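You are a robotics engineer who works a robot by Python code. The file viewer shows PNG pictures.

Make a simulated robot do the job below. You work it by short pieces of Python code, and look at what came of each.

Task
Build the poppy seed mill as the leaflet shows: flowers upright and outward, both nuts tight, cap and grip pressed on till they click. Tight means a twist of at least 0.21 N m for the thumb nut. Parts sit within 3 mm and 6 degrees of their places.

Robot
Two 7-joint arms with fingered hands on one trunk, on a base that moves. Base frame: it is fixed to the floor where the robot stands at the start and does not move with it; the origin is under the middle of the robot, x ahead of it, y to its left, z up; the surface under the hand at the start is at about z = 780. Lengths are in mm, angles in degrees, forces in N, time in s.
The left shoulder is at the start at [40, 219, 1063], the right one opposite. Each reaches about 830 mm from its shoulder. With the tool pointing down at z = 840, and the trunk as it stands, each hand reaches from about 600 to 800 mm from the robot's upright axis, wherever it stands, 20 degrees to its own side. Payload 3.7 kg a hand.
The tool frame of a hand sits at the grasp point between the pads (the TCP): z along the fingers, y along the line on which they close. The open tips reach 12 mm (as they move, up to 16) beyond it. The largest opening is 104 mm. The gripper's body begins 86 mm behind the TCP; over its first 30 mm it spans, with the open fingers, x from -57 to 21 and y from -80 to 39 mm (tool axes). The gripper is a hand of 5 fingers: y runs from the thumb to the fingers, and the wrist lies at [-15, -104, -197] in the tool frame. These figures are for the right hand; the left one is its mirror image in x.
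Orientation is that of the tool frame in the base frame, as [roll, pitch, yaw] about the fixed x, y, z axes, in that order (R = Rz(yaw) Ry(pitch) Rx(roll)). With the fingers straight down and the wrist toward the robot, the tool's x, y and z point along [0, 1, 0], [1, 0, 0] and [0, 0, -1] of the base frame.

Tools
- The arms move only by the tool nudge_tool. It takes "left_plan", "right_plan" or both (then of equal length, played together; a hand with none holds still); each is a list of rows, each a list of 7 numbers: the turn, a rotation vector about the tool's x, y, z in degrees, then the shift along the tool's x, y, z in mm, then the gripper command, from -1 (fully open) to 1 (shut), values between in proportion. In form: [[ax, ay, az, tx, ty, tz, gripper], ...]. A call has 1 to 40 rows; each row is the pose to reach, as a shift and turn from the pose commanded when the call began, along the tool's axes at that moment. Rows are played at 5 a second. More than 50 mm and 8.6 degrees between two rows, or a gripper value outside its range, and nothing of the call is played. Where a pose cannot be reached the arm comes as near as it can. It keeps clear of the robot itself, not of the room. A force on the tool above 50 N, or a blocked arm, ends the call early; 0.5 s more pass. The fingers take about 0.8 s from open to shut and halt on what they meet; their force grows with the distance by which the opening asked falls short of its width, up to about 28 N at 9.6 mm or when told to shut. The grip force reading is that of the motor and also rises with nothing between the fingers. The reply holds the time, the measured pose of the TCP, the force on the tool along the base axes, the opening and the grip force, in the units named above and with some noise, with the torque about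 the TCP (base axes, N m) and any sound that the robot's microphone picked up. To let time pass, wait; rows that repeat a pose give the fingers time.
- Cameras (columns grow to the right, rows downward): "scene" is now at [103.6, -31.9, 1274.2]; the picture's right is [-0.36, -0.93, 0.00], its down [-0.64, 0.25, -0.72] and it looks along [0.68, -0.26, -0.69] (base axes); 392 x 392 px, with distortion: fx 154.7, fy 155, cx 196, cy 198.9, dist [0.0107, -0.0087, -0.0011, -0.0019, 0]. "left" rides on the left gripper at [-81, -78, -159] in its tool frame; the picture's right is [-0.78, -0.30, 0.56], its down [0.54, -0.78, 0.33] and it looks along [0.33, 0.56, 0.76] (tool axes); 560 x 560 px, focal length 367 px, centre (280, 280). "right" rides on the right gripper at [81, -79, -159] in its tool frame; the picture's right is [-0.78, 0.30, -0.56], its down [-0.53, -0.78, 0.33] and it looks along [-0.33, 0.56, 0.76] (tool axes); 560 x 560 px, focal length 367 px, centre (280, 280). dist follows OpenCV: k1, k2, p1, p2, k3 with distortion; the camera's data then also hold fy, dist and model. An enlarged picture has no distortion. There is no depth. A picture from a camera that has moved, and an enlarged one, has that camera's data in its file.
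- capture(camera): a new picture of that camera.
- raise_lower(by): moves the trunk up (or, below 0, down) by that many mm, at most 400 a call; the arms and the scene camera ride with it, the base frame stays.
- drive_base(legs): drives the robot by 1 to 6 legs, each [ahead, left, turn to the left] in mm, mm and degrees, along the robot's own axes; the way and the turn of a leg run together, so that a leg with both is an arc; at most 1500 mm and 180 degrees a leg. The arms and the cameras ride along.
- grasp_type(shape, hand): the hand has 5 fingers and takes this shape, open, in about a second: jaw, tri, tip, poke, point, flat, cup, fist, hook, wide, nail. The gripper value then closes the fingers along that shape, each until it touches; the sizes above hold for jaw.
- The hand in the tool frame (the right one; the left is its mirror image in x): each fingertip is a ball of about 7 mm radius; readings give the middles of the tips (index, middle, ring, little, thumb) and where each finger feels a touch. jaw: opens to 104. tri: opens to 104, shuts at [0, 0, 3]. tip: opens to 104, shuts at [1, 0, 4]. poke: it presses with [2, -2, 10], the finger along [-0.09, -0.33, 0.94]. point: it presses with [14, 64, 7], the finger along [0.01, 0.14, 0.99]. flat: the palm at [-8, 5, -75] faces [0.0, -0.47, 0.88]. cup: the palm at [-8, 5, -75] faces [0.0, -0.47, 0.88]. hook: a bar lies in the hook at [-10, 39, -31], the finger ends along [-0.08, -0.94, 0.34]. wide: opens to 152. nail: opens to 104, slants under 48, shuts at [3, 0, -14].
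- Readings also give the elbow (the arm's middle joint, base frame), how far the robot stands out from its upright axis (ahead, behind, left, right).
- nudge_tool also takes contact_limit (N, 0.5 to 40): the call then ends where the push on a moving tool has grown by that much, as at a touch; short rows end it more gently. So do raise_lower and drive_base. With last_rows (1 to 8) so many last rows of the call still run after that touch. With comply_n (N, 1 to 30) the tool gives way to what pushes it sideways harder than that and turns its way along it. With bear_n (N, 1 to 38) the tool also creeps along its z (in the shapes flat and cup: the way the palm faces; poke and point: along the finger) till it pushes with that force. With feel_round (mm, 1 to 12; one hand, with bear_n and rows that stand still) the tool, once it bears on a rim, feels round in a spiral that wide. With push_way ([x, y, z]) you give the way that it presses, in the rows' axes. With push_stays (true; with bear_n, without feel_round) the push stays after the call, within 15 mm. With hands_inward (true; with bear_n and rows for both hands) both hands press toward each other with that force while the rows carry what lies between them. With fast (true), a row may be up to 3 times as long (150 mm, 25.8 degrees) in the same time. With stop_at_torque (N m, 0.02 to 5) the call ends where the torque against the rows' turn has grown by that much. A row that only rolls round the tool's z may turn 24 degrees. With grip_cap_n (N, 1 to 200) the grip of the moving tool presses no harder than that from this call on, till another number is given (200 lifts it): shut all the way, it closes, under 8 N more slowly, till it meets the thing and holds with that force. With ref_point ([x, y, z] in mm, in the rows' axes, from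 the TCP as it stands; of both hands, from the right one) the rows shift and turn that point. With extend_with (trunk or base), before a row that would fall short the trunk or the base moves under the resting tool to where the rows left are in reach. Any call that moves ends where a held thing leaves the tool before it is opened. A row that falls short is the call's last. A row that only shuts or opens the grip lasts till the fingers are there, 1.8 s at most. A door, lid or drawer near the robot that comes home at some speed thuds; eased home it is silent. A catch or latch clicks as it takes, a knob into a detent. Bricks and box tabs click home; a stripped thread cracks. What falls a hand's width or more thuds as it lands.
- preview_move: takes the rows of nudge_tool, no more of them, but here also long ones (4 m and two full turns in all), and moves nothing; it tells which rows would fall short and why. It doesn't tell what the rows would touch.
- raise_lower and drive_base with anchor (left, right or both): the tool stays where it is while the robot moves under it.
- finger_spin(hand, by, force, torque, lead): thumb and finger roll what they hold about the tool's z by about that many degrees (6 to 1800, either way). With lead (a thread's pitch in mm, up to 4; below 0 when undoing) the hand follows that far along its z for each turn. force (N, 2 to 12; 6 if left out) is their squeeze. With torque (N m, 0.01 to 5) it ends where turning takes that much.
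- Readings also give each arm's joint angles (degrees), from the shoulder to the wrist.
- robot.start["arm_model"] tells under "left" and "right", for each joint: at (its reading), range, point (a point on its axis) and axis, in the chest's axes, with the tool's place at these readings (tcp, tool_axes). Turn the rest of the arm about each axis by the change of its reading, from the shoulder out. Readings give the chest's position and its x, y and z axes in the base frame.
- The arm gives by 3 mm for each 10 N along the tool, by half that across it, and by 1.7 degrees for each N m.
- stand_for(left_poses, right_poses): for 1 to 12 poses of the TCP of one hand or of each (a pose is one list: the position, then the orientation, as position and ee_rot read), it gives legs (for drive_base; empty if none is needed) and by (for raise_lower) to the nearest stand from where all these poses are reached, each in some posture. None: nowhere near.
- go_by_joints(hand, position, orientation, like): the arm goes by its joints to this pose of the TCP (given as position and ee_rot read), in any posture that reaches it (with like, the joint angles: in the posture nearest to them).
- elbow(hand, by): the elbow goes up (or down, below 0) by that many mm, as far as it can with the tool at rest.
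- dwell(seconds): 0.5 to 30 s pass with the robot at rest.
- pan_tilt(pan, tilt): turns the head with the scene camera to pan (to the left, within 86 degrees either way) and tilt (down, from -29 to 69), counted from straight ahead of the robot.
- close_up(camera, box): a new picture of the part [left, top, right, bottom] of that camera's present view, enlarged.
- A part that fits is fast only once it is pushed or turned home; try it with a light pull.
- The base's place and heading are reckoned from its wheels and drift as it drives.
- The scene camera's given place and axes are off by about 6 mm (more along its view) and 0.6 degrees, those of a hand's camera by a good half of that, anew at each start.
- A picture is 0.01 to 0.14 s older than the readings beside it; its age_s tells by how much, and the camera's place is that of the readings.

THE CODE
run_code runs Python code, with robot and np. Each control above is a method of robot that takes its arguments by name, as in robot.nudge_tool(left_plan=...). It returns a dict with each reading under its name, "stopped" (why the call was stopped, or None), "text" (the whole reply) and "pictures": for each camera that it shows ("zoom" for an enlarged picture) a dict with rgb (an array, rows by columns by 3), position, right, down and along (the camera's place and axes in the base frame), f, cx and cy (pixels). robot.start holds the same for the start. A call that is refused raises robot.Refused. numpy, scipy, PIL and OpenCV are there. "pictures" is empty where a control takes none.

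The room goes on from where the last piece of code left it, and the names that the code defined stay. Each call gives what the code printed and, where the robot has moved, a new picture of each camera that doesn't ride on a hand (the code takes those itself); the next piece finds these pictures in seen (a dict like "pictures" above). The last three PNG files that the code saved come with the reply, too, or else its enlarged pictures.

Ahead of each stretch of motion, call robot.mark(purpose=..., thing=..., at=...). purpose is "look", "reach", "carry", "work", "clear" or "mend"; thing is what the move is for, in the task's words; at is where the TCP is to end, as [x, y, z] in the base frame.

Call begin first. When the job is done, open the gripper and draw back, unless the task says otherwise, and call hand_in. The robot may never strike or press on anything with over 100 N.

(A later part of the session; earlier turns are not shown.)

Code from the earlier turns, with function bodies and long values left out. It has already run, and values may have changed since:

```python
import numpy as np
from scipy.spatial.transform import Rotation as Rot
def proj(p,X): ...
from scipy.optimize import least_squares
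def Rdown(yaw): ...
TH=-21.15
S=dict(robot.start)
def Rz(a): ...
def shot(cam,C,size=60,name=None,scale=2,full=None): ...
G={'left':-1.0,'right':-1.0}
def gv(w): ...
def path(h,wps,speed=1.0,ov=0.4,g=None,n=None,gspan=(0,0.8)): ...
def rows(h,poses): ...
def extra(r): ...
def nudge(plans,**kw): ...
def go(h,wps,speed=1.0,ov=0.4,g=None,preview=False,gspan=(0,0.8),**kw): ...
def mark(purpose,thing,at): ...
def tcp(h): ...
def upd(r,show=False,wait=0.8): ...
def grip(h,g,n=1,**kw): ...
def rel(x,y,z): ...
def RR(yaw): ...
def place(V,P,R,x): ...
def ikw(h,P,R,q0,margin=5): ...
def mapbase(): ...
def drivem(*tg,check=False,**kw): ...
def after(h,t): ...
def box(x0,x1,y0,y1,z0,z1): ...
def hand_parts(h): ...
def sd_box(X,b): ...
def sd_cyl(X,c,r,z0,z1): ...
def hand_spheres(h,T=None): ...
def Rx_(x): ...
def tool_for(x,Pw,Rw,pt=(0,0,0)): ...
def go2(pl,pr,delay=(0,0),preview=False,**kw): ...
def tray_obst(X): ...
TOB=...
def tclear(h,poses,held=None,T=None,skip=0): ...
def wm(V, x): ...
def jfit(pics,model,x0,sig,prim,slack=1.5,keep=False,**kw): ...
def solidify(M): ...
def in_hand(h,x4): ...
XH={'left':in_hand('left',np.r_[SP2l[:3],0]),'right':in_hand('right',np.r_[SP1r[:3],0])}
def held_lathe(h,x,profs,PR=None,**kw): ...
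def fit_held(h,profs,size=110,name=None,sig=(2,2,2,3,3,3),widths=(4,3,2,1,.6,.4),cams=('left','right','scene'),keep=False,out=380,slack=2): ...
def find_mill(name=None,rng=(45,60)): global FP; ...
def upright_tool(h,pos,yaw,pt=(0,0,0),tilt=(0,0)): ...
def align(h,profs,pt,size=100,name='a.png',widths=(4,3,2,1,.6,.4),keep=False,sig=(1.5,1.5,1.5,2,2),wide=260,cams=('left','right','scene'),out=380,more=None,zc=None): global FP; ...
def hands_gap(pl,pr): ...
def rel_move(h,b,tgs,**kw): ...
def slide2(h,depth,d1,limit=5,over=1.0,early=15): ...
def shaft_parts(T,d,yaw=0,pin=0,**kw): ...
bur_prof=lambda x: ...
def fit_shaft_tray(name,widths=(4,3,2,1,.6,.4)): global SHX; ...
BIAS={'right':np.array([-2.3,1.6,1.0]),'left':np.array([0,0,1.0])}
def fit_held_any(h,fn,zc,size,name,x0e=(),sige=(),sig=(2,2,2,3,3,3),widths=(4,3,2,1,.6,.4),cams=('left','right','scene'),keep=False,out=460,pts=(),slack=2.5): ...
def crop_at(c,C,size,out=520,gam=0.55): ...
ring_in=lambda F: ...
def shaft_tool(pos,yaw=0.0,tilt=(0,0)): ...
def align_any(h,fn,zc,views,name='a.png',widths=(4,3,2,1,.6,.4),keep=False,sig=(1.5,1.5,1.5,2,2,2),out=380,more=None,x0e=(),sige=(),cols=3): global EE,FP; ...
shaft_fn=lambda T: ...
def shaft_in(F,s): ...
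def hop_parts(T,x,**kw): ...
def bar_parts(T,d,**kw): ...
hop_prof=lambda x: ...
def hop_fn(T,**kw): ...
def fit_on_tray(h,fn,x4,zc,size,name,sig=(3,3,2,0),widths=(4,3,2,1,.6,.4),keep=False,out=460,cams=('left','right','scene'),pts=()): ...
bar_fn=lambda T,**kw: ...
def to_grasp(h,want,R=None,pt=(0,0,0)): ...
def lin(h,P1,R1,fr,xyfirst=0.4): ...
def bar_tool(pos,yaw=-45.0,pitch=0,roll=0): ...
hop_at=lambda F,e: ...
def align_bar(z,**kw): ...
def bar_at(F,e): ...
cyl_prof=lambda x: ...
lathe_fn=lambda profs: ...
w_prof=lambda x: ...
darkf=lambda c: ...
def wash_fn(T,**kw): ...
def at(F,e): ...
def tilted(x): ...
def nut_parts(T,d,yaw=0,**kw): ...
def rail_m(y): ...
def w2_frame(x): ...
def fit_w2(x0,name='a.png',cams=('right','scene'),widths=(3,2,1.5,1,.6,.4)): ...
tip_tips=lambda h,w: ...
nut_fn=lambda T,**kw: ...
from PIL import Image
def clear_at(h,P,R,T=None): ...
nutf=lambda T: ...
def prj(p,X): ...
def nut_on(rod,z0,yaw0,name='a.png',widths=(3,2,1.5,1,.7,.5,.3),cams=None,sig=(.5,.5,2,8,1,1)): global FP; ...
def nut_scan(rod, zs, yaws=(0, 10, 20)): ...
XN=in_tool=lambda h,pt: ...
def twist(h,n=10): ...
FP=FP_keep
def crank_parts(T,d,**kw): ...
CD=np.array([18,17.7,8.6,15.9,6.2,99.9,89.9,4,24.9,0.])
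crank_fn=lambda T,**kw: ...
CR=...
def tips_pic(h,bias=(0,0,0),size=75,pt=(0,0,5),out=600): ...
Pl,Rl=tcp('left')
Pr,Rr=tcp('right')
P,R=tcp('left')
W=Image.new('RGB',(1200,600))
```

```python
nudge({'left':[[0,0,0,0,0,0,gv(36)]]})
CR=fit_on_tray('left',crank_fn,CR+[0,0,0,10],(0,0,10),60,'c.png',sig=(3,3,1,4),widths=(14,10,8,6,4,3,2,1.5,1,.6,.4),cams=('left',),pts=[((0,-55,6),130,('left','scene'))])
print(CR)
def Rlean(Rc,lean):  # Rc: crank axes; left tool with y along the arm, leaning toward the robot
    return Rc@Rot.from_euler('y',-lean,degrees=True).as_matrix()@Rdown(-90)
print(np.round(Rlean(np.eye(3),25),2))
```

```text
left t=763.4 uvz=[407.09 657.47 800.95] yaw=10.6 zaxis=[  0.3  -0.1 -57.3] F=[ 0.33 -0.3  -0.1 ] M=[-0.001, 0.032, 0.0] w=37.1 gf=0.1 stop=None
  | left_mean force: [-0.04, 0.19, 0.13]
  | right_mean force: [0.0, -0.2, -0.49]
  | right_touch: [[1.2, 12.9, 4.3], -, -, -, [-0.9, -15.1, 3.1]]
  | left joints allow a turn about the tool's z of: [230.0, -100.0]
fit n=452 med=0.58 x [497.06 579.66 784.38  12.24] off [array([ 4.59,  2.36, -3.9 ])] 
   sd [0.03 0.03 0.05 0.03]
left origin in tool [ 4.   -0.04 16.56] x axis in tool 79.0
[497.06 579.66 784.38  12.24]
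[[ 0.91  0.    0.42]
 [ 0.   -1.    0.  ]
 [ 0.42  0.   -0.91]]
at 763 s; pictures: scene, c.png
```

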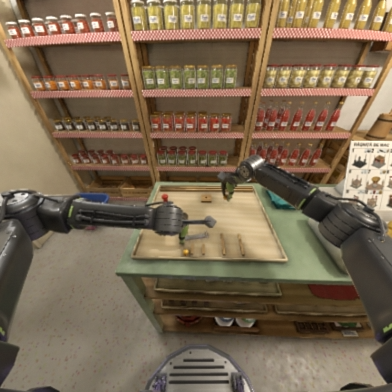

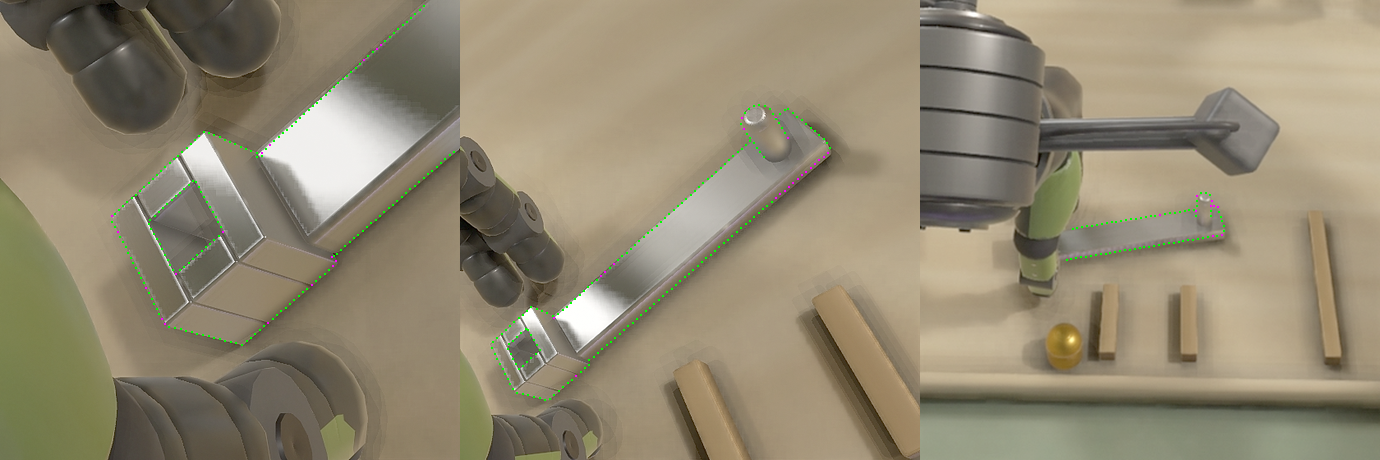

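```python
def reach_R(h,stand,X,Rm,q0=None):
    d=Rz(-stand[2])@np.array([X[0]-stand[0],X[1]-stand[1],0]); R=RR(0)@Rdown(0).T@Rz(-stand[2])@Rm
    Q,e,pts=ikw(h,rel(d[0],d[1],X[2]),R,S[h+'_joint angles'] if q0 is None else q0); return np.round(Q).tolist(),round(float(e),1)
mb=mapbase(); print(mb,S['left_joint angles'])
for lean in (0,15,25,32):
    print('lean',lean,'tray',reach_R('left',mb,[CR[0],CR[1],801],Rlean(Rz(CR[3]),lean)))
    for st in ((35,-620,0),(35,-660,0),(20,-660,0),(40,-660,-6)):
        print('   ',st,reach_R('left',st,[681,-649,1005],Rlean(Rz(-5),lean)),reach_R('left',st,[681,-649,1040],Rlean(Rz(-5),lean))[1])
for st in ((35,-620,0),(35,-660,0),(20,-660,0),(40,-660,-6)):
    for yw in (20,45): print(st,yw,reach_R('right',st,[742.5,-714.4,985],Rdown(yw)))
```

```text
[ 34.94 508.85   2.07] [90.8, 29.5, -100.3, 117.2, 48.1, -81.0, 93.4]
lean 0 tray ([94.0, 38.0, -105.0, 99.0, 108.0, -43.0, -28.0], 0.0)
    (35, -620, 0) ([103.0, -9.0, -80.0, 7.0, 120.0, -90.0, -73.0], 39.2) 46.1
    (35, -660, 0) ([102.0, -0.0, -80.0, 19.0, 120.0, -89.0, -70.0], 35.2) 40.5
    (20, -660, 0) ([103.0, -5.0, -80.0, 7.0, 120.0, -91.0, -76.0], 44.4) 51.3
    (40, -660, -6) ([105.0, -5.0, -81.0, 7.0, 119.0, -98.0, -80.0], 71.7) 19.9
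lean 15 tray ([106.0, 37.0, -121.0, 111.0, 83.0, -28.0, -6.0], 0.0)
    (35, -620, 0) ([104.0, -10.0, -79.0, 8.0, 116.0, -83.0, -80.0], 0.8) 8.2
    (35, -660, 0) ([103.0, 2.0, -80.0, 25.0, 117.0, -81.0, -75.0], 0.0) 2.1
    (20, -660, 0) ([104.0, -5.0, -80.0, 9.0, 117.0, -84.0, -83.0], 5.6) 71.0
    (40, -660, -6) ([103.0, 18.0, -83.0, 46.0, 117.0, -76.0, -65.0], 0.0) 0.0
lean 25 tray ([106.0, 37.0, -122.0, 118.0, 53.0, -30.0, 16.0], 0.0)
    (35, -620, 0) ([102.0, 8.0, -83.0, 45.0, 113.0, -65.0, -67.0], 0.0) 0.0
    (35, -660, 0) ([102.0, 14.0, -84.0, 50.0, 114.0, -66.0, -68.0], 0.0) 0.0
    (20, -660, 0) ([102.0, 10.0, -83.0, 42.0, 115.0, -68.0, -73.0], 0.0) 0.0
    (40, -660, -6) ([104.0, 26.0, -87.0, 62.0, 113.0, -63.0, -62.0], 0.0) 0.0
lean 32 tray ([104.0, 38.0, -122.0, 122.0, 36.0, -35.0, 27.0], 0.0)
    (35, -620, 0) ([103.0, 13.0, -87.0, 57.0, 110.0, -56.0, -64.0], 0.0) 0.0
    (35, -660, 0) ([103.0, 19.0, -87.0, 61.0, 112.0, -57.0, -66.0], 0.0) 0.0
    (20, -660, 0) ([102.0, 16.0, -86.0, 54.0, 113.0, -58.0, -70.0], 0.0) 0.0
    (40, -660, -6) ([105.0, 30.0, -91.0, 71.0, 111.0, -54.0, -60.0], 0.0) 0.0
(35, -620, 0) 20 ([97.0, 9.0, -70.0, 35.0, 73.0, -71.0, 6.0], 0.0)
(35, -620, 0) 45 ([101.0, -0.0, -65.0, 8.0, 89.0, -73.0, -38.0], 5.7)
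(35, -660, 0) 20 ([98.0, 2.0, -70.0, 30.0, 72.0, -70.0, 7.0], 0.0)
(35, -660, 0) 45 ([103.0, -10.0, -65.0, 7.0, 90.0, -72.0, -41.0], 83.6)
(20, -660, 0) 20 ([101.0, -8.0, -69.0, 8.0, 75.0, -67.0, -5.0], 2.1)
(20, -660, 0) 45 ([100.0, -4.0, -66.0, 8.0, 89.0, -70.0, -34.0], 19.9)
(40, -660, -6) 20 ([101.0, -13.0, -68.0, 8.0, 76.0, -66.0, -5.0], 4.8)
(40, -660, -6) 45 ([100.0, -9.0, -66.0, 9.0, 89.0, -69.0, -34.0], 22.5)
at 763 s; pictures: none, as the robot has not moved
```

```python
def Rcrank(Rc,lean=26,pitch=7): return Rc@Rot.from_euler('x',-pitch,degrees=True).as_matrix()@Rot.from_euler('y',-lean,degrees=True).as_matrix()@Rdown(-90)
def crank_grasp(CR,zi=14.0):
    O=wm([[0,0,0]],CR)[0]; Rc=(wm(np.eye(3),CR)-O).T; R=Rcrank(Rc)
    ti=np.array([0,14.2,4.3]); tt=np.array([0,-14.4,3.2])   # tips when shut on the hub
    P=O+Rc@np.array([0,-14.2,zi])-R@(ti+BIAS['left']); print('thumb in crank axes',np.round(Rc.T@(P+R@(tt+BIAS['left'])-O),2)); return P,R
Pg,Rg=crank_grasp(CR)
def crank_obst(q):
    X=(q-CR[:3])@Rz(CR[3]); return np.minimum(np.minimum(sd_box(X,box(-8,8,-100,0,0,6.2)),sd_box(X,box(-9,9,-9,9,0,17.7))),sd_cyl(X,(0,-90),4,0,25))
TOB['crank']=crank_obst; TOB.pop('nut1',None)
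P,R=tcp('left'); wps=[(P+[0,0,36],R,0.7,0.4),(Pg+[0,0,34],Rg,1.0,0.4)]
pl=path('left',wps); tclear('left',pl); print(len(pl),hands_gap(pl,[(*tcp('right'),1)])); go('left',wps,preview=True)
hs=hand_spheres('left',tip_tips('left',104)); print({k:round((v-hs[:,3]).min(),1) for k,v in tray_obst(hs[:,:3]@Rg.T+Pg+[0,0,34]).items()})
hs=hand_spheres('left',tip_tips('left',32)); print({k:round((v-hs[:,3]).min(),1) for k,v in tray_obst(hs[:,:3]@Rg.T+Pg).items()})
```

```text
thumb in crank axes [-0.48 14.31 11.5 ]
clearance {('hand', 'floor'): (9.4, 1), ('hand', 'crank'): (7.8, 1), ('hand', 'cap'): (12.5, 1), ('hand', 'supports'): (18.1, 1)}
19 117.8
19 every row is in reach
left fingertips at the last pose, as now bent (base frame): [[612.0, 446.0, 834.0], [626.0, 446.0, 842.0], [615.0, 486.0, 898.0], [622.0, 487.0, 909.0], [618.0, 497.0, 832.0]]
{'shaft': np.float64(204.6), 'floor': np.float64(34.2), 'rack': np.float64(284.9), 'gripknob': np.float64(211.8), 'crank': np.float64(33.2), 'cap': np.float64(72.7), 'rim': np.float64(57.0), 'supports': np.float64(53.7)}
{'shaft': np.float64(208.8), 'floor': np.float64(4.6), 'rack': np.float64(278.9), 'gripknob': np.float64(204.6), 'crank': np.float64(2.9), 'cap': np.float64(40.5), 'rim': np.float64(41.8), 'supports': np.float64(23.6)}
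at 763 s; pictures: scene
```

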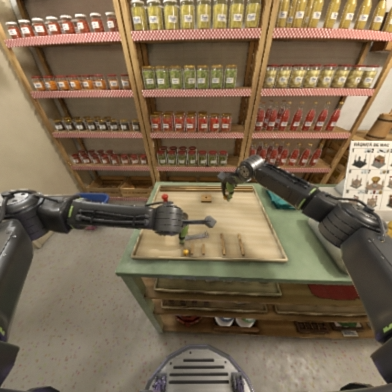

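```python
Pr=rel(465,-235,1030); P,R=tcp('right')
pr=path('right',[(P+[0,0,30],R,0.7,0.6),(Pr,RR(25),0.8,0.6)]); print(len(pr),hands_gap(pl,pr))
mark('mend','crank',Pg)
go2(pl,pr)
upd(robot.grasp_type(shape='tip',hand='left')); G['left']=-1
CR=fit_on_tray('left',crank_fn,CR,(0,0,10),60,'c.png',sig=(3,3,2,2),widths=(10,8,6,4,3,2,1.5,1,.6,.4),cams=('left',),pts=[((0,-55,6),130,('left','scene'))]); print(CR)
```

```text
15 135.6
left t=767.6 uvz=[405.43 661.43 835.72] yaw=-68.1 zaxis=[ 25.5   3.4 -51.2] F=[ 0.45 -0.04  0.3 ] M=[0.028, 0.011, 0.04] w=37.1 gf=0.0 stop=None
right t=767.6 uvz=[ 464.89  378.68 1029.68] yaw=36.4 zaxis=[ -0.3   0.2 -57.3] F=[ 0.24  0.2  -0.5 ] M=[-0.013, 0.006, 0.01] w=21.0 gf=8.2 stop=None
  | right_touch: [[0.7, 12.7, 3.8], -, -, -, [-1.0, -15.3, 3.2]]
  | left joints allow a turn about the tool's z of: [10.0, -100.0]
  | right joints allow a turn about the tool's z of: [160.0, -120.0]
fit n=465 med=0.46 x [496.2  582.06 784.7   11.9 ] off [array([-0.74, -0.67,  2.75])] 
   sd [0.11 0.04 0.09 0.03]
left origin in tool [-21.08  -9.29  45.37] x axis in tool 0.8
[496.2  582.06 784.7   11.9 ]
at 770 s; pictures: scene, c.png
```

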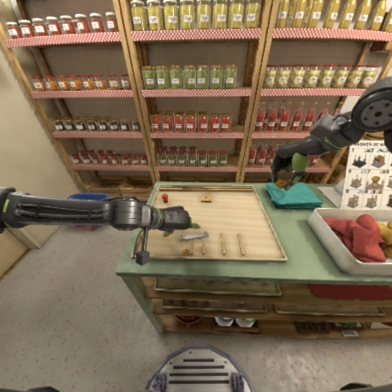

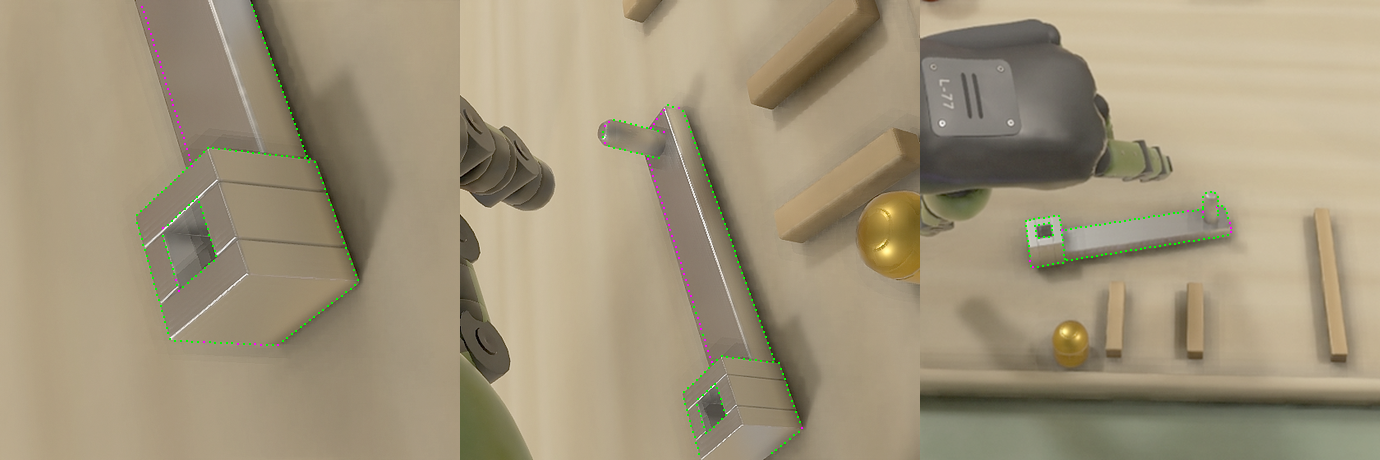

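```python
print(S['right_fingertips'],S['right_grip_width'])
fit_held_any('right',lambda T,e:nut_fn(T),(0,0,10),75,'n2.png',sig=(1.5,1.5,1,3,3,3),widths=(4,3,2,1.5,1,.6,.4),cams=('right',))
HP=hand_parts('left')+hand_parts('right')
pics=[shot('left',wm([[0,-45,8]],CR)[0],150),shot('left',wm([[0,0,10]],CR)[0],45),shot('left',wm([[0,-90,12]],CR)[0],45),shot('scene',wm([[0,-45,8]],CR)[0],150)]
x=jfit(pics,lambda x:solidify(crank_parts(lambda V:wm(V,x[:4]),x[4:])+HP),np.r_[CR,CD+[0,0,0,0,1,0,0,0,2,0]],np.r_[2,2,2,1,.05,.5,.3,.2,1.5,.6,.6,.1,2,0.01],'left',slack=3,name='c.png',widths=(5,4,3,2,1.5,1,.7,.5),size=500,cols=2)
```

```text
[[-0.2, 17.7, 4.1], [-7.8, -2.0, -57.9], [-24.9, -4.2, -65.3], [-37.1, -6.0, -71.4], [0.9, -20.8, 1.8]] 23.4
fit n=98 med=0.32 x [0.24 0.02 0.1  1.07 0.24 1.32] off [] 
   sd [0.1  0.1  0.2  0.3  0.29 0.47]
right in hand [-2.01  0.15 15.16] axis in tool (deg) [-1.93  0.11] in room [ 1.52 -1.67] yaw 24.5
fit n=683 med=0.30 x [497.13 581.7  783.73  11.64  18.03  17.99   8.56  15.5    7.89  99.61  89.77   3.97  27.37   0.  ] off [array([-0.34, -0.05,  1.42])] 
   sd [0.38 0.14 0.35 0.03 0.04 0.06 0.06 0.07 0.07 0.24 0.21 0.02 0.11 0.01]
at 774 s; pictures: n2.png, c.png
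```

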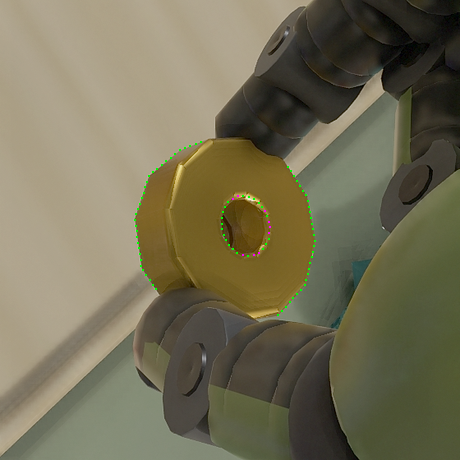

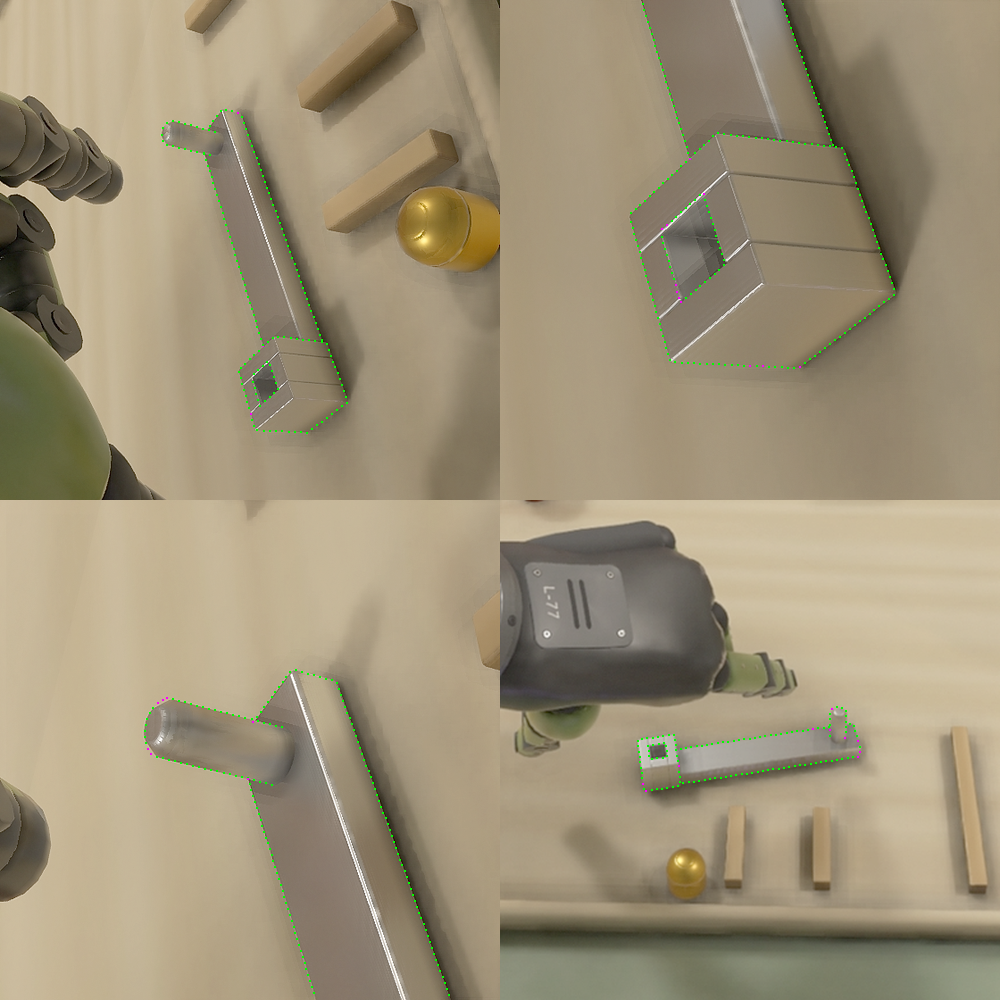

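```python
CR=x[:4].copy(); CD=np.array([18,18,8.56,15.6,7.9,99.7,89.8,4,27.4,0.])
def crank_obst(q):
    X=(q-CR[:3])@Rz(CR[3]); return np.minimum(np.minimum(sd_box(X,box(-8,8,-100,0,0,8)),sd_box(X,box(-9,9,-9,9,0,18))),sd_cyl(X,(0,-90),4,0,28))
TOB['crank']=crank_obst
Pg,Rg=crank_grasp(CR,15.4)
ps=[(p[0],p[1],g) for p,g in zip(lin('left',Pg,Rg,(0.12,0.32,0.55,0.78,0.93,1.0),xyfirst=0.55),(gv(86),gv(66),gv(48),gv(35),gv(32),gv(32)))]
mark('reach','crank',Pg)
nudge({'left':rows('left',ps)},contact_limit=3)
CR=fit_on_tray('left',crank_fn,CR,(0,0,10),60,'c.png',sig=(3,3,2,2),widths=(8,6,4,3,2,1.5,1,.6,.4),cams=('left',),pts=[((0,-55,6),130,('left','scene'))])
def tips_in_part(h):
    T=np.array(S[h+'_fingertips'])[[0,4]]+BIAS[h]; return np.round((T-XH[h][:3])@Rx_(XH[h]),2)
print(tips_in_part('left'))
```

```text
thumb in crank axes [-0.48 14.31 12.9 ]
left t=776.5 uvz=[404.06 664.   803.78] yaw=-69.1 zaxis=[ 25.8   3.  -51.1] F=[ 0.43  0.27 -0.6 ] M=[0.011, 0.026, 0.01] w=31.5 gf=0.1 stop=None
  | right_touch: [[0.3, 13.1, 3.7], -, -, -, [0.5, -14.9, 3.2]]
  | left joints allow a turn about the tool's z of: [10.0, -130.0]
fit n=457 med=0.42 x [495.66 582.8  784.96  11.93] off [array([-0.1 ,  0.46,  0.79])] 
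   sd [0.08 0.04 0.05 0.03]
left origin in tool [-7.75 -2.4  16.99] x axis in tool -0.5
[[  1.97 -24.07  17.27]
 [  1.42  22.64  11.91]]
at 777 s; pictures: scene, c.png
```

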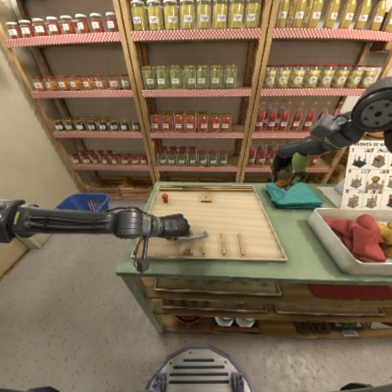

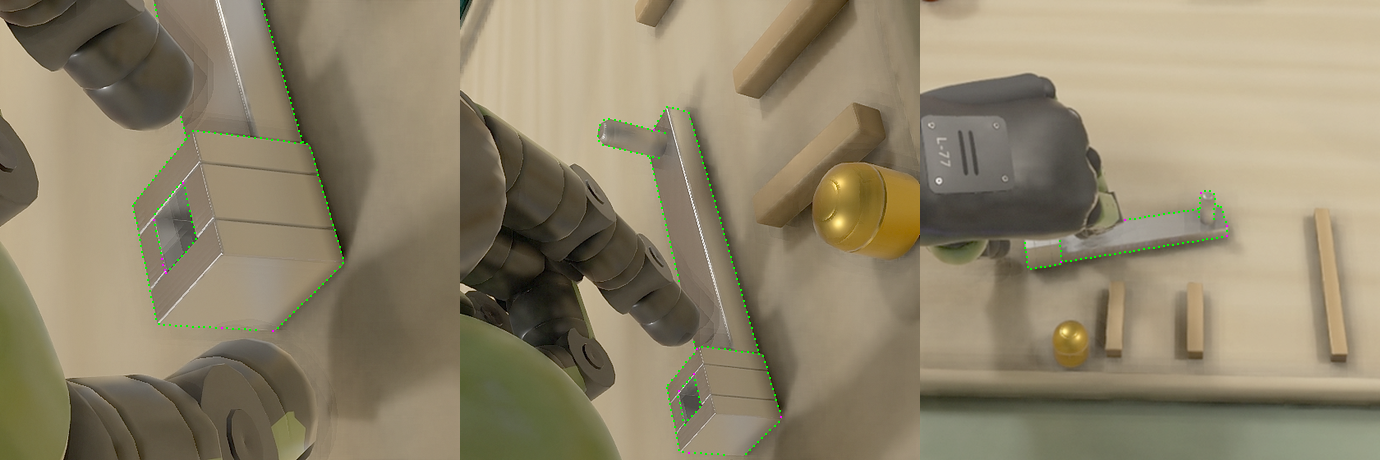

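```python
P,R=tcp('left'); d=Rx_(XH['left'])@np.array([-1.4,0.3,-1.3])
nudge({'left':[[0,0,0,*d.tolist(),gv(32)]]},contact_limit=3)
CR=fit_on_tray('left',crank_fn,CR,(0,0,10),60,'c.png',sig=(2,2,2,1),widths=(4,3,2,1.5,1,.6,.4),cams=('left',),pts=[((0,-55,6),130,('left','scene'))]); print(tips_in_part('left'))
```

```text
left t=777.2 uvz=[402.88 663.98 801.46] yaw=-69.1 zaxis=[ 25.8   3.1 -51.1] F=[ 0.75 -1.1  -0.2 ] M=[-0.026, -0.042, 0.01] w=31.5 gf=0.0 stop=None
  | right_touch: [[1.8, 13.2, 3.6], -, -, -, [0.4, -14.4, 3.3]]
  | left joints allow a turn about the tool's z of: [10.0, -130.0]
fit n=431 med=0.41 x [496.06 583.53 784.12  11.87] off [array([ 0.41, -0.24,  0.62])] 
   sd [0.09 0.04 0.06 0.03]
left origin in tool [-5.62 -2.42 16.37] x axis in tool -0.4
[[  0.35 -24.27  15.77]
 [ -0.25  22.43  10.46]]
at 777 s; pictures: scene, c.png
```

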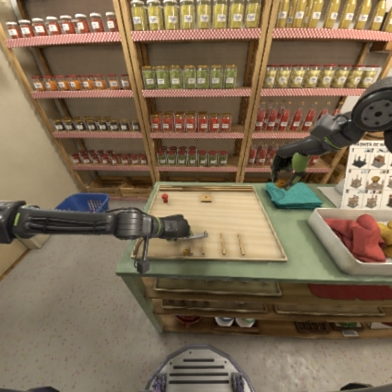

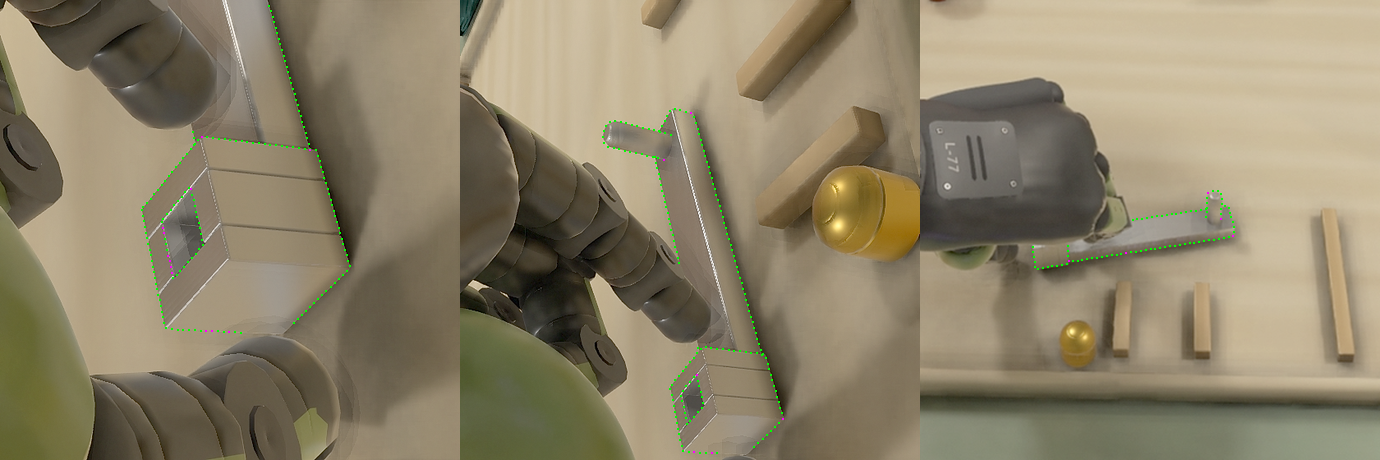

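```python
grip('left',1.0,grip_cap_n=16)
def fit_crank_held(widths=(6,4,3,2,1.5,1,.6,.4),sig=(1.5,1.5,1.5,4,4,3),sc=True):
    fit_held_any('left',lambda T,e:crank_fn(T),(0,0,12),60,'c.png',sig=sig,widths=widths,cams=('left',),pts=[((0,-55,6),130,('left','scene') if sc else ('left',)),((0,-90,14),50,('left',))],out=400); print(tips_in_part('left'))
fit_crank_held()
P,R=tcp('left'); mark('carry','crank',P+[0,0,20])
nudge({'left':rows('left',[(P+[0,0,z],R,1) for z in (3,9,16,20)])})
fit_crank_held(widths=(12,9,7,5,4,3,2,1.5,1,.6,.4))
```

```text
left t=778.9 uvz=[402.03 664.68 802.56] yaw=-69.1 zaxis=[ 25.9   2.9 -51. ] F=[ 0.46 -0.36  3.  ] M=[-0.062, -0.035, 0.01] w=14.8 gf=15.8 stop=None
  | left_mean force: [0.15, -0.2, 1.57]
  | left_touch: [[-0.3, 9.6, 6.1], -, -, -, [-0.2, -10.1, 3.6]]
  | right_mean force: [0.0, 0.09, -0.49]
  | right_touch: [[0.8, 13.2, 4.5], -, -, -, [0.6, -14.9, 3.0]]
  | left joints allow a turn about the tool's z of: [10.0, -130.0]
  tips [[-1.0, 11.9, 3.6], [8.5, -4.1, -53.0], [24.9, -6.5, -61.1], [35.8, -7.6, -66.2], [-0.1, -15.0, 2.8]]
fit n=528 med=0.42 x [-0.39 -0.54  0.95  0.08  0.1  -0.09] off [array([ 0.5 , -0.84,  1.36])] 
   sd [0.06 0.07 0.14 0.03 0.09 0.04]
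left in hand [-6.02 -2.98 17.31] axis in tool (deg) [25.05  7.1 ] in room [-0.09  0.12] yaw 21.2
[[ -1.16 -13.07  15.37]
 [ -0.57  13.76  13.14]]
left t=780.2 uvz=[402.42 664.69 821.64] yaw=-69.1 zaxis=[ 25.8   3.2 -51.1] F=[ 0.13 -0.06 -1.5 ] M=[0.049, 0.04, -0.01] w=14.2 gf=15.9 stop=None
  | left_touch: [[-1.0, 9.0, 3.2], -, -, -, [0.7, -9.3, 3.0]]
  | right_touch: [[0.9, 13.2, 3.2], -, -, -, [0.6, -15.2, 2.8]]
  | left joints allow a turn about the tool's z of: [10.0, -100.0]
fit n=314 med=0.53 x [11.1   8.05 13.28  5.27 30.71  0.42] off [array([-8.15,  1.27, -5.66])] 
   sd [0.18 0.22 0.35 0.03 0.1  0.11]
left in hand [ 0.39  4.29 26.24] axis in tool (deg) [47.44 10.8 ] in room [29.12  5.84] yaw 23.4
[[-19.42  -5.47  11.46]
 [-16.97  22.95   7.81]]
at 780 s; pictures: scene, c.png
```

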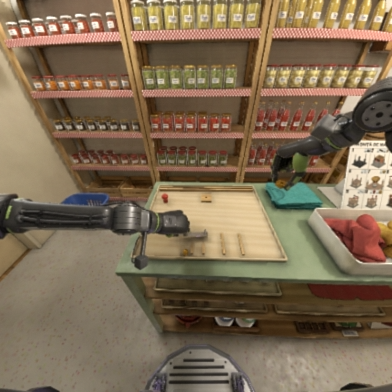

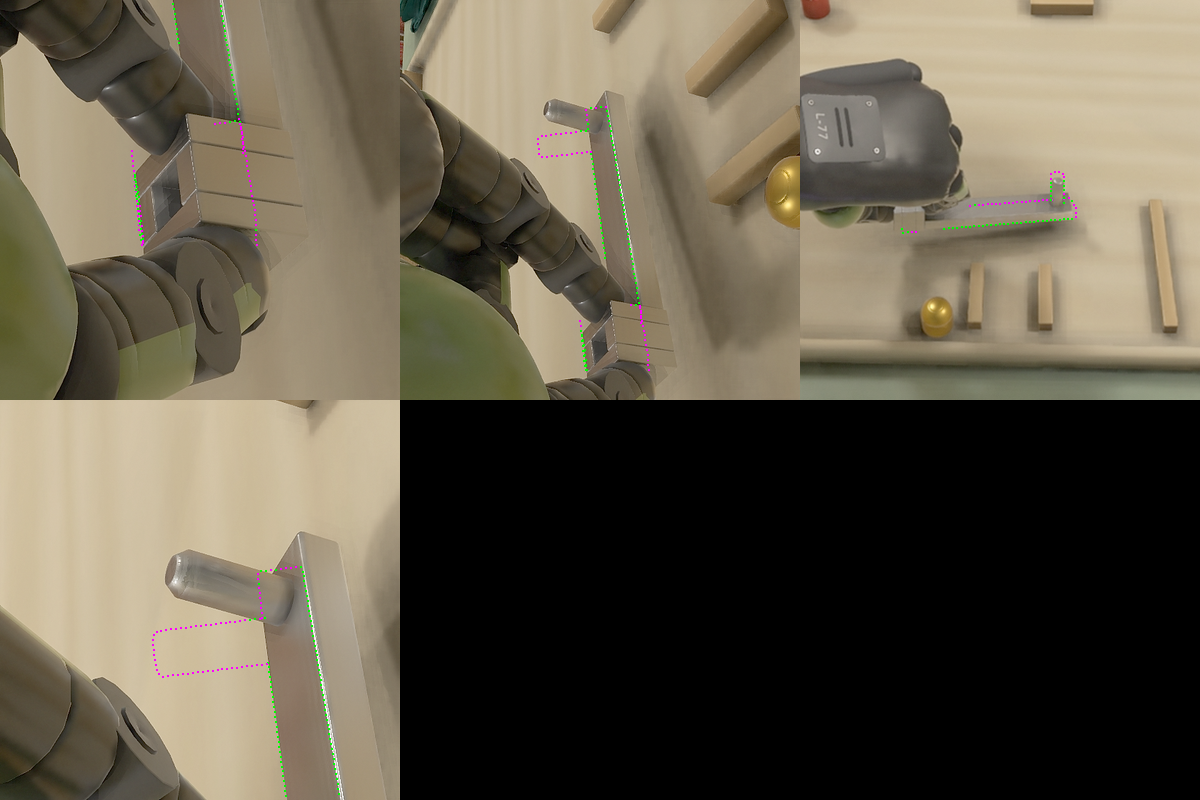

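```python
P,R=tcp('left')
pA=shot('left',P+R@np.array([-6,40,15.]),125)
Image.fromarray((255*(pA['rgb']/255)**.8).astype(np.uint8)).resize((1120,1120),Image.LANCZOS).save('t.png')
```

```text
at 780 s; pictures: t.png
```

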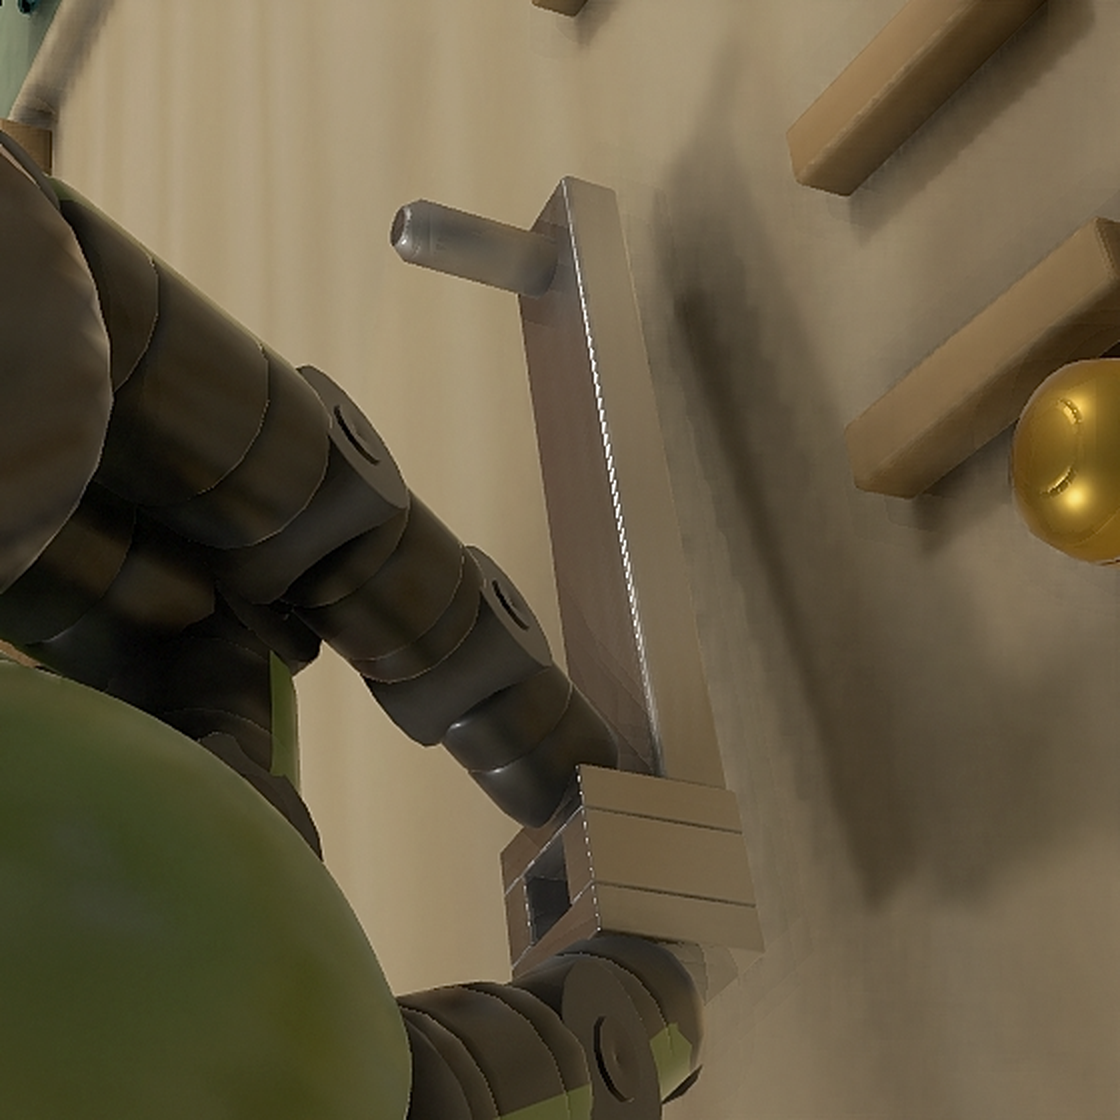

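```python
def pnp_held(h,p,pts,px,x0,scale=2):
    P,R=tcp(h); pts=np.array(pts,float); px=np.array(px,float)/scale
    so=least_squares(lambda x:(proj(p,place(pts,P,R,x))-px).ravel(),x0); print('rms px',np.sqrt((so.fun**2).mean()).round(2)); XH[h]=so.x
    A=Rz(-TH)@R@Rx_(XH[h]); print(np.round(XH[h][:3],2),'in room',np.round(57.3*A[:2,2],2),'yaw',round(np.degrees(np.arctan2(A[1,0],A[0,0])),1))
O=wm([[0,0,0]],CR)[0]; Rc=(wm(np.eye(3),CR)-O).T
x0=np.r_[-6,-3,17.3,np.degrees(Rot.from_matrix(R.T@Rc).as_rotvec())]
pnp_held('left',pA,[(-9,-9,18),(-9,-9,0),(-9,9,0),(-9,9,18),(9,-9,18),(-7.8,-99.7,7.9),(-7.8,-99.7,0),(0,-89.8,27.4)],[(579,766),(735,792),(764,951),(599,929),(501,855),(567,177),(613,189),(400,228)],x0)
fit_crank_held(widths=(1,.6,.4),sig=(.5,.5,.5,1,1,1),sc=False)
```

```text
rms px 1.1
[-4.48 -1.94 20.84] in room [ 2.1  -3.45] yaw 18.0
fit n=453 med=0.35 x [-1.18 -1.08 -2.29  0.44 -0.15  0.51] off [] 
   sd [0.07 0.08 0.15 0.03 0.08 0.04]
left in hand [-5.62 -3.11 18.54] axis in tool (deg) [25.22 11.25] in room [ 2.09 -3.91] yaw 18.5
[[ -1.71 -13.83  16.93]
 [ -2.28  14.65  13.01]]
at 780 s; pictures: c.png
```

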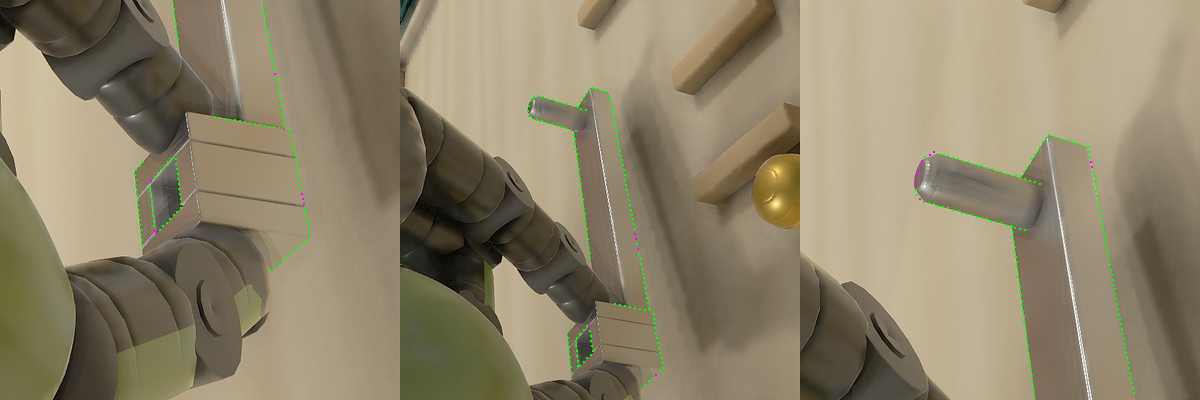

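```python
r=upd(robot.dwell(seconds=4)); extra(r); print(S['left_fingertips'],S['left_grip_width'])
fit_crank_held(widths=(2,1.5,1,.6,.4),sig=(.7,.7,.7,1.5,1.5,1.5),sc=False)
```

```text
| left_mean force: [-0.09, 0.03, -1.3]
  | left_touch: [[-1.3, 9.1, 3.4], -, -, -, [0.2, -8.6, 2.1]]
  | right_mean force: [0.06, -0.13, -0.47]
  | right_touch: [[0.9, 13.5, 4.1], -, -, -, [-0.3, -14.8, 2.6]]
[[-1.4, 13.7, 4.1], [7.7, -3.2, -58.6], [25.0, -4.3, -65.3], [36.8, -4.6, -70.9], [-0.6, -13.5, 1.8]] 14.3
fit n=439 med=0.28 x [-0.35 -0.17 -0.79 -0.09  0.36  1.62] off [] 
   sd [0.07 0.08 0.15 0.03 0.08 0.04]
left in hand [-6.03 -3.26 17.72] axis in tool (deg) [25.56 11.17] in room [ 2.39 -3.71] yaw 20.2
[[ -1.46 -14.05  16.4 ]
 [ -2.09  13.09  13.46]]
at 784 s; pictures: scene, c.png
```

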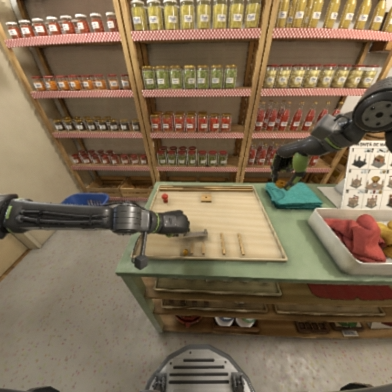

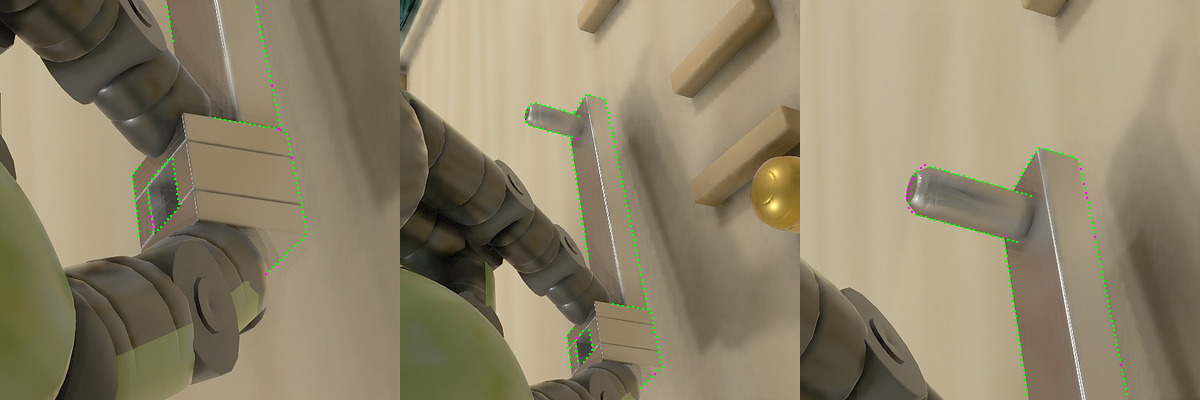

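```python
Rbase=RR(0)@Rdown(0).T
Pc,Rc_=tool_for(XH['left'],rel(500,190,1035),Rbase@Rz(4))
P,R=tcp('left'); wps=[(P+[0,0,40],R,0.6,0.6),(Pc,Rc_,0.65,0.6)]
go('left',wps,preview=True)
mark('carry','crank',Pc)
go('left',wps)
fit_crank_held(widths=(3,2,1.5,1,.6,.4),sig=(.7,.7,.7,1.5,1.5,1.5),sc=False)
tg=(40,-622,1); drivem(tg,check=True)
```

```text
15 every row is in reach
left fingertips at the last pose, as now bent (base frame): [[672.0, 585.0, 1054.0], [654.0, 614.0, 1110.0], [666.0, 617.0, 1123.0], [675.0, 619.0, 1133.0], [674.0, 612.0, 1051.0]]
left t=787.6 uvz=[ 409.43  799.83 1054.02] yaw=-74.2 zaxis=[ 27.6  -2.2 -50.2] F=[-0.21 -0.29 -1.  ] M=[0.036, 0.046, -0.03] w=13.9 gf=16.4 stop=None
  | left_touch: [[-0.5, 9.6, 3.2], -, -, -, [-1.7, -10.6, 3.1]]
  | right_touch: [[1.5, 12.6, 4.0], -, -, -, [-0.3, -15.1, 3.0]]
  | left joints allow a turn about the tool's z of: [140.0, -190.0]
fit n=439 med=0.42 x [-0.29 -0.53 -0.05 -0.54  0.48  1.14] off [] 
   sd [0.07 0.08 0.15 0.03 0.09 0.04]
left in hand [-6.42 -3.68 17.64] axis in tool (deg) [26.03 10.64] in room [0.49 0.29] yaw 16.3
[[ -1.5  -14.57  16.44]
 [ -1.11  13.63  13.79]]
legs [[-25.2, -1130.6, -1.1]] umax 41
at 788 s; pictures: scene, c.png
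```

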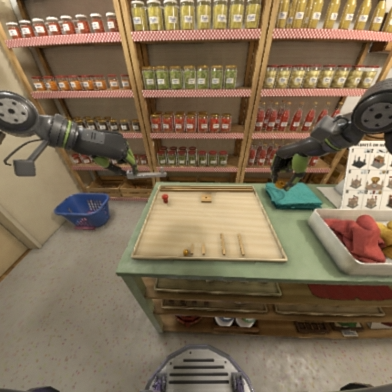

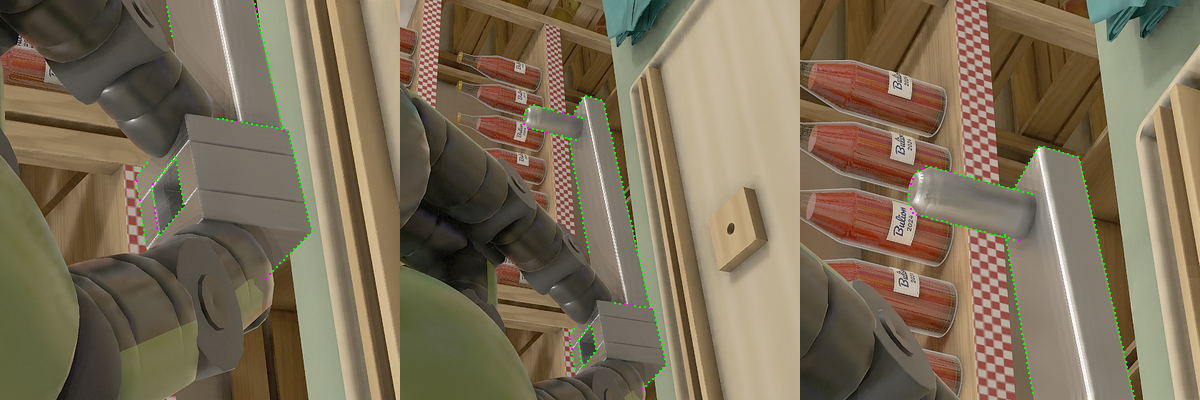

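```python
tg=(39,-632,1)
mark('carry','thumb nut',after('right',tg))
drivem(tg)
find_mill('m.png'); print(mapbase(),FP)
fit_crank_held(widths=(3,2,1.5,1,.6,.4),sig=(.7,.7,.7,1.5,1.5,1.5),sc=False)
fit_held_any('right',lambda T,e:nut_fn(T),(0,0,10),75,'n2.png',sig=(1.5,1.5,1,3,3,3),widths=(3,2,1.5,1,.6,.4),cams=('right',))
```

```text
legs [[-26.5, -1140.6, -1.1]] umax 40
-> [  39.57 -646.69    1.57] t 794.1 stopped None
  | left_touch: [[-1.4, 9.4, 3.2], -, -, -, [-1.7, -10.1, 2.5]]
  | right_touch: [[-0.5, 13.6, 3.6], -, -, -, [-0.1, -13.3, 2.9]]
coarse [  0.75 -11.    -6.     0.  ]
coarse [ 0.87  1.   -1.5  -0.25]
fit n=1667 med=0.27 x [ 780.08 -527.94  794.1     7.2     0.02    0.04] off [array([-0.07, -1.16, -1.58]), array([0.99, 0.4 , 0.48])] 
   sd [0.24 0.05 0.17 0.03 0.02 0.02]
base on map [  49.03 -646.04    2.  ]
[  49.03 -646.04    2.  ] [ 780.08 -527.94  794.1     7.2     0.02    0.04]
fit n=445 med=0.47 x [-0.47 -0.24 -0.25 -0.49  0.57  0.73] off [] 
   sd [0.07 0.08 0.16 0.03 0.08 0.04]
left in hand [-7.   -3.82 17.36] axis in tool (deg) [26.57 10.14] in room [0.7  1.11] yaw 17.0
[[ -1.21 -14.83  16.34]
 [ -1.44  13.82  13.43]]
fit n=98 med=0.29 x [ 0.07  0.24 -0.33 -0.2   0.05 -1.91] off [] 
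   sd [0.1  0.1  0.19 0.28 0.29 0.45]
right in hand [-1.97  0.37 14.83] axis in tool (deg) [-1.74  0.21] in room [ 1.07 -1.33] yaw 22.4
at 794 s; pictures: scene, m.png, c.png, n2.png
```

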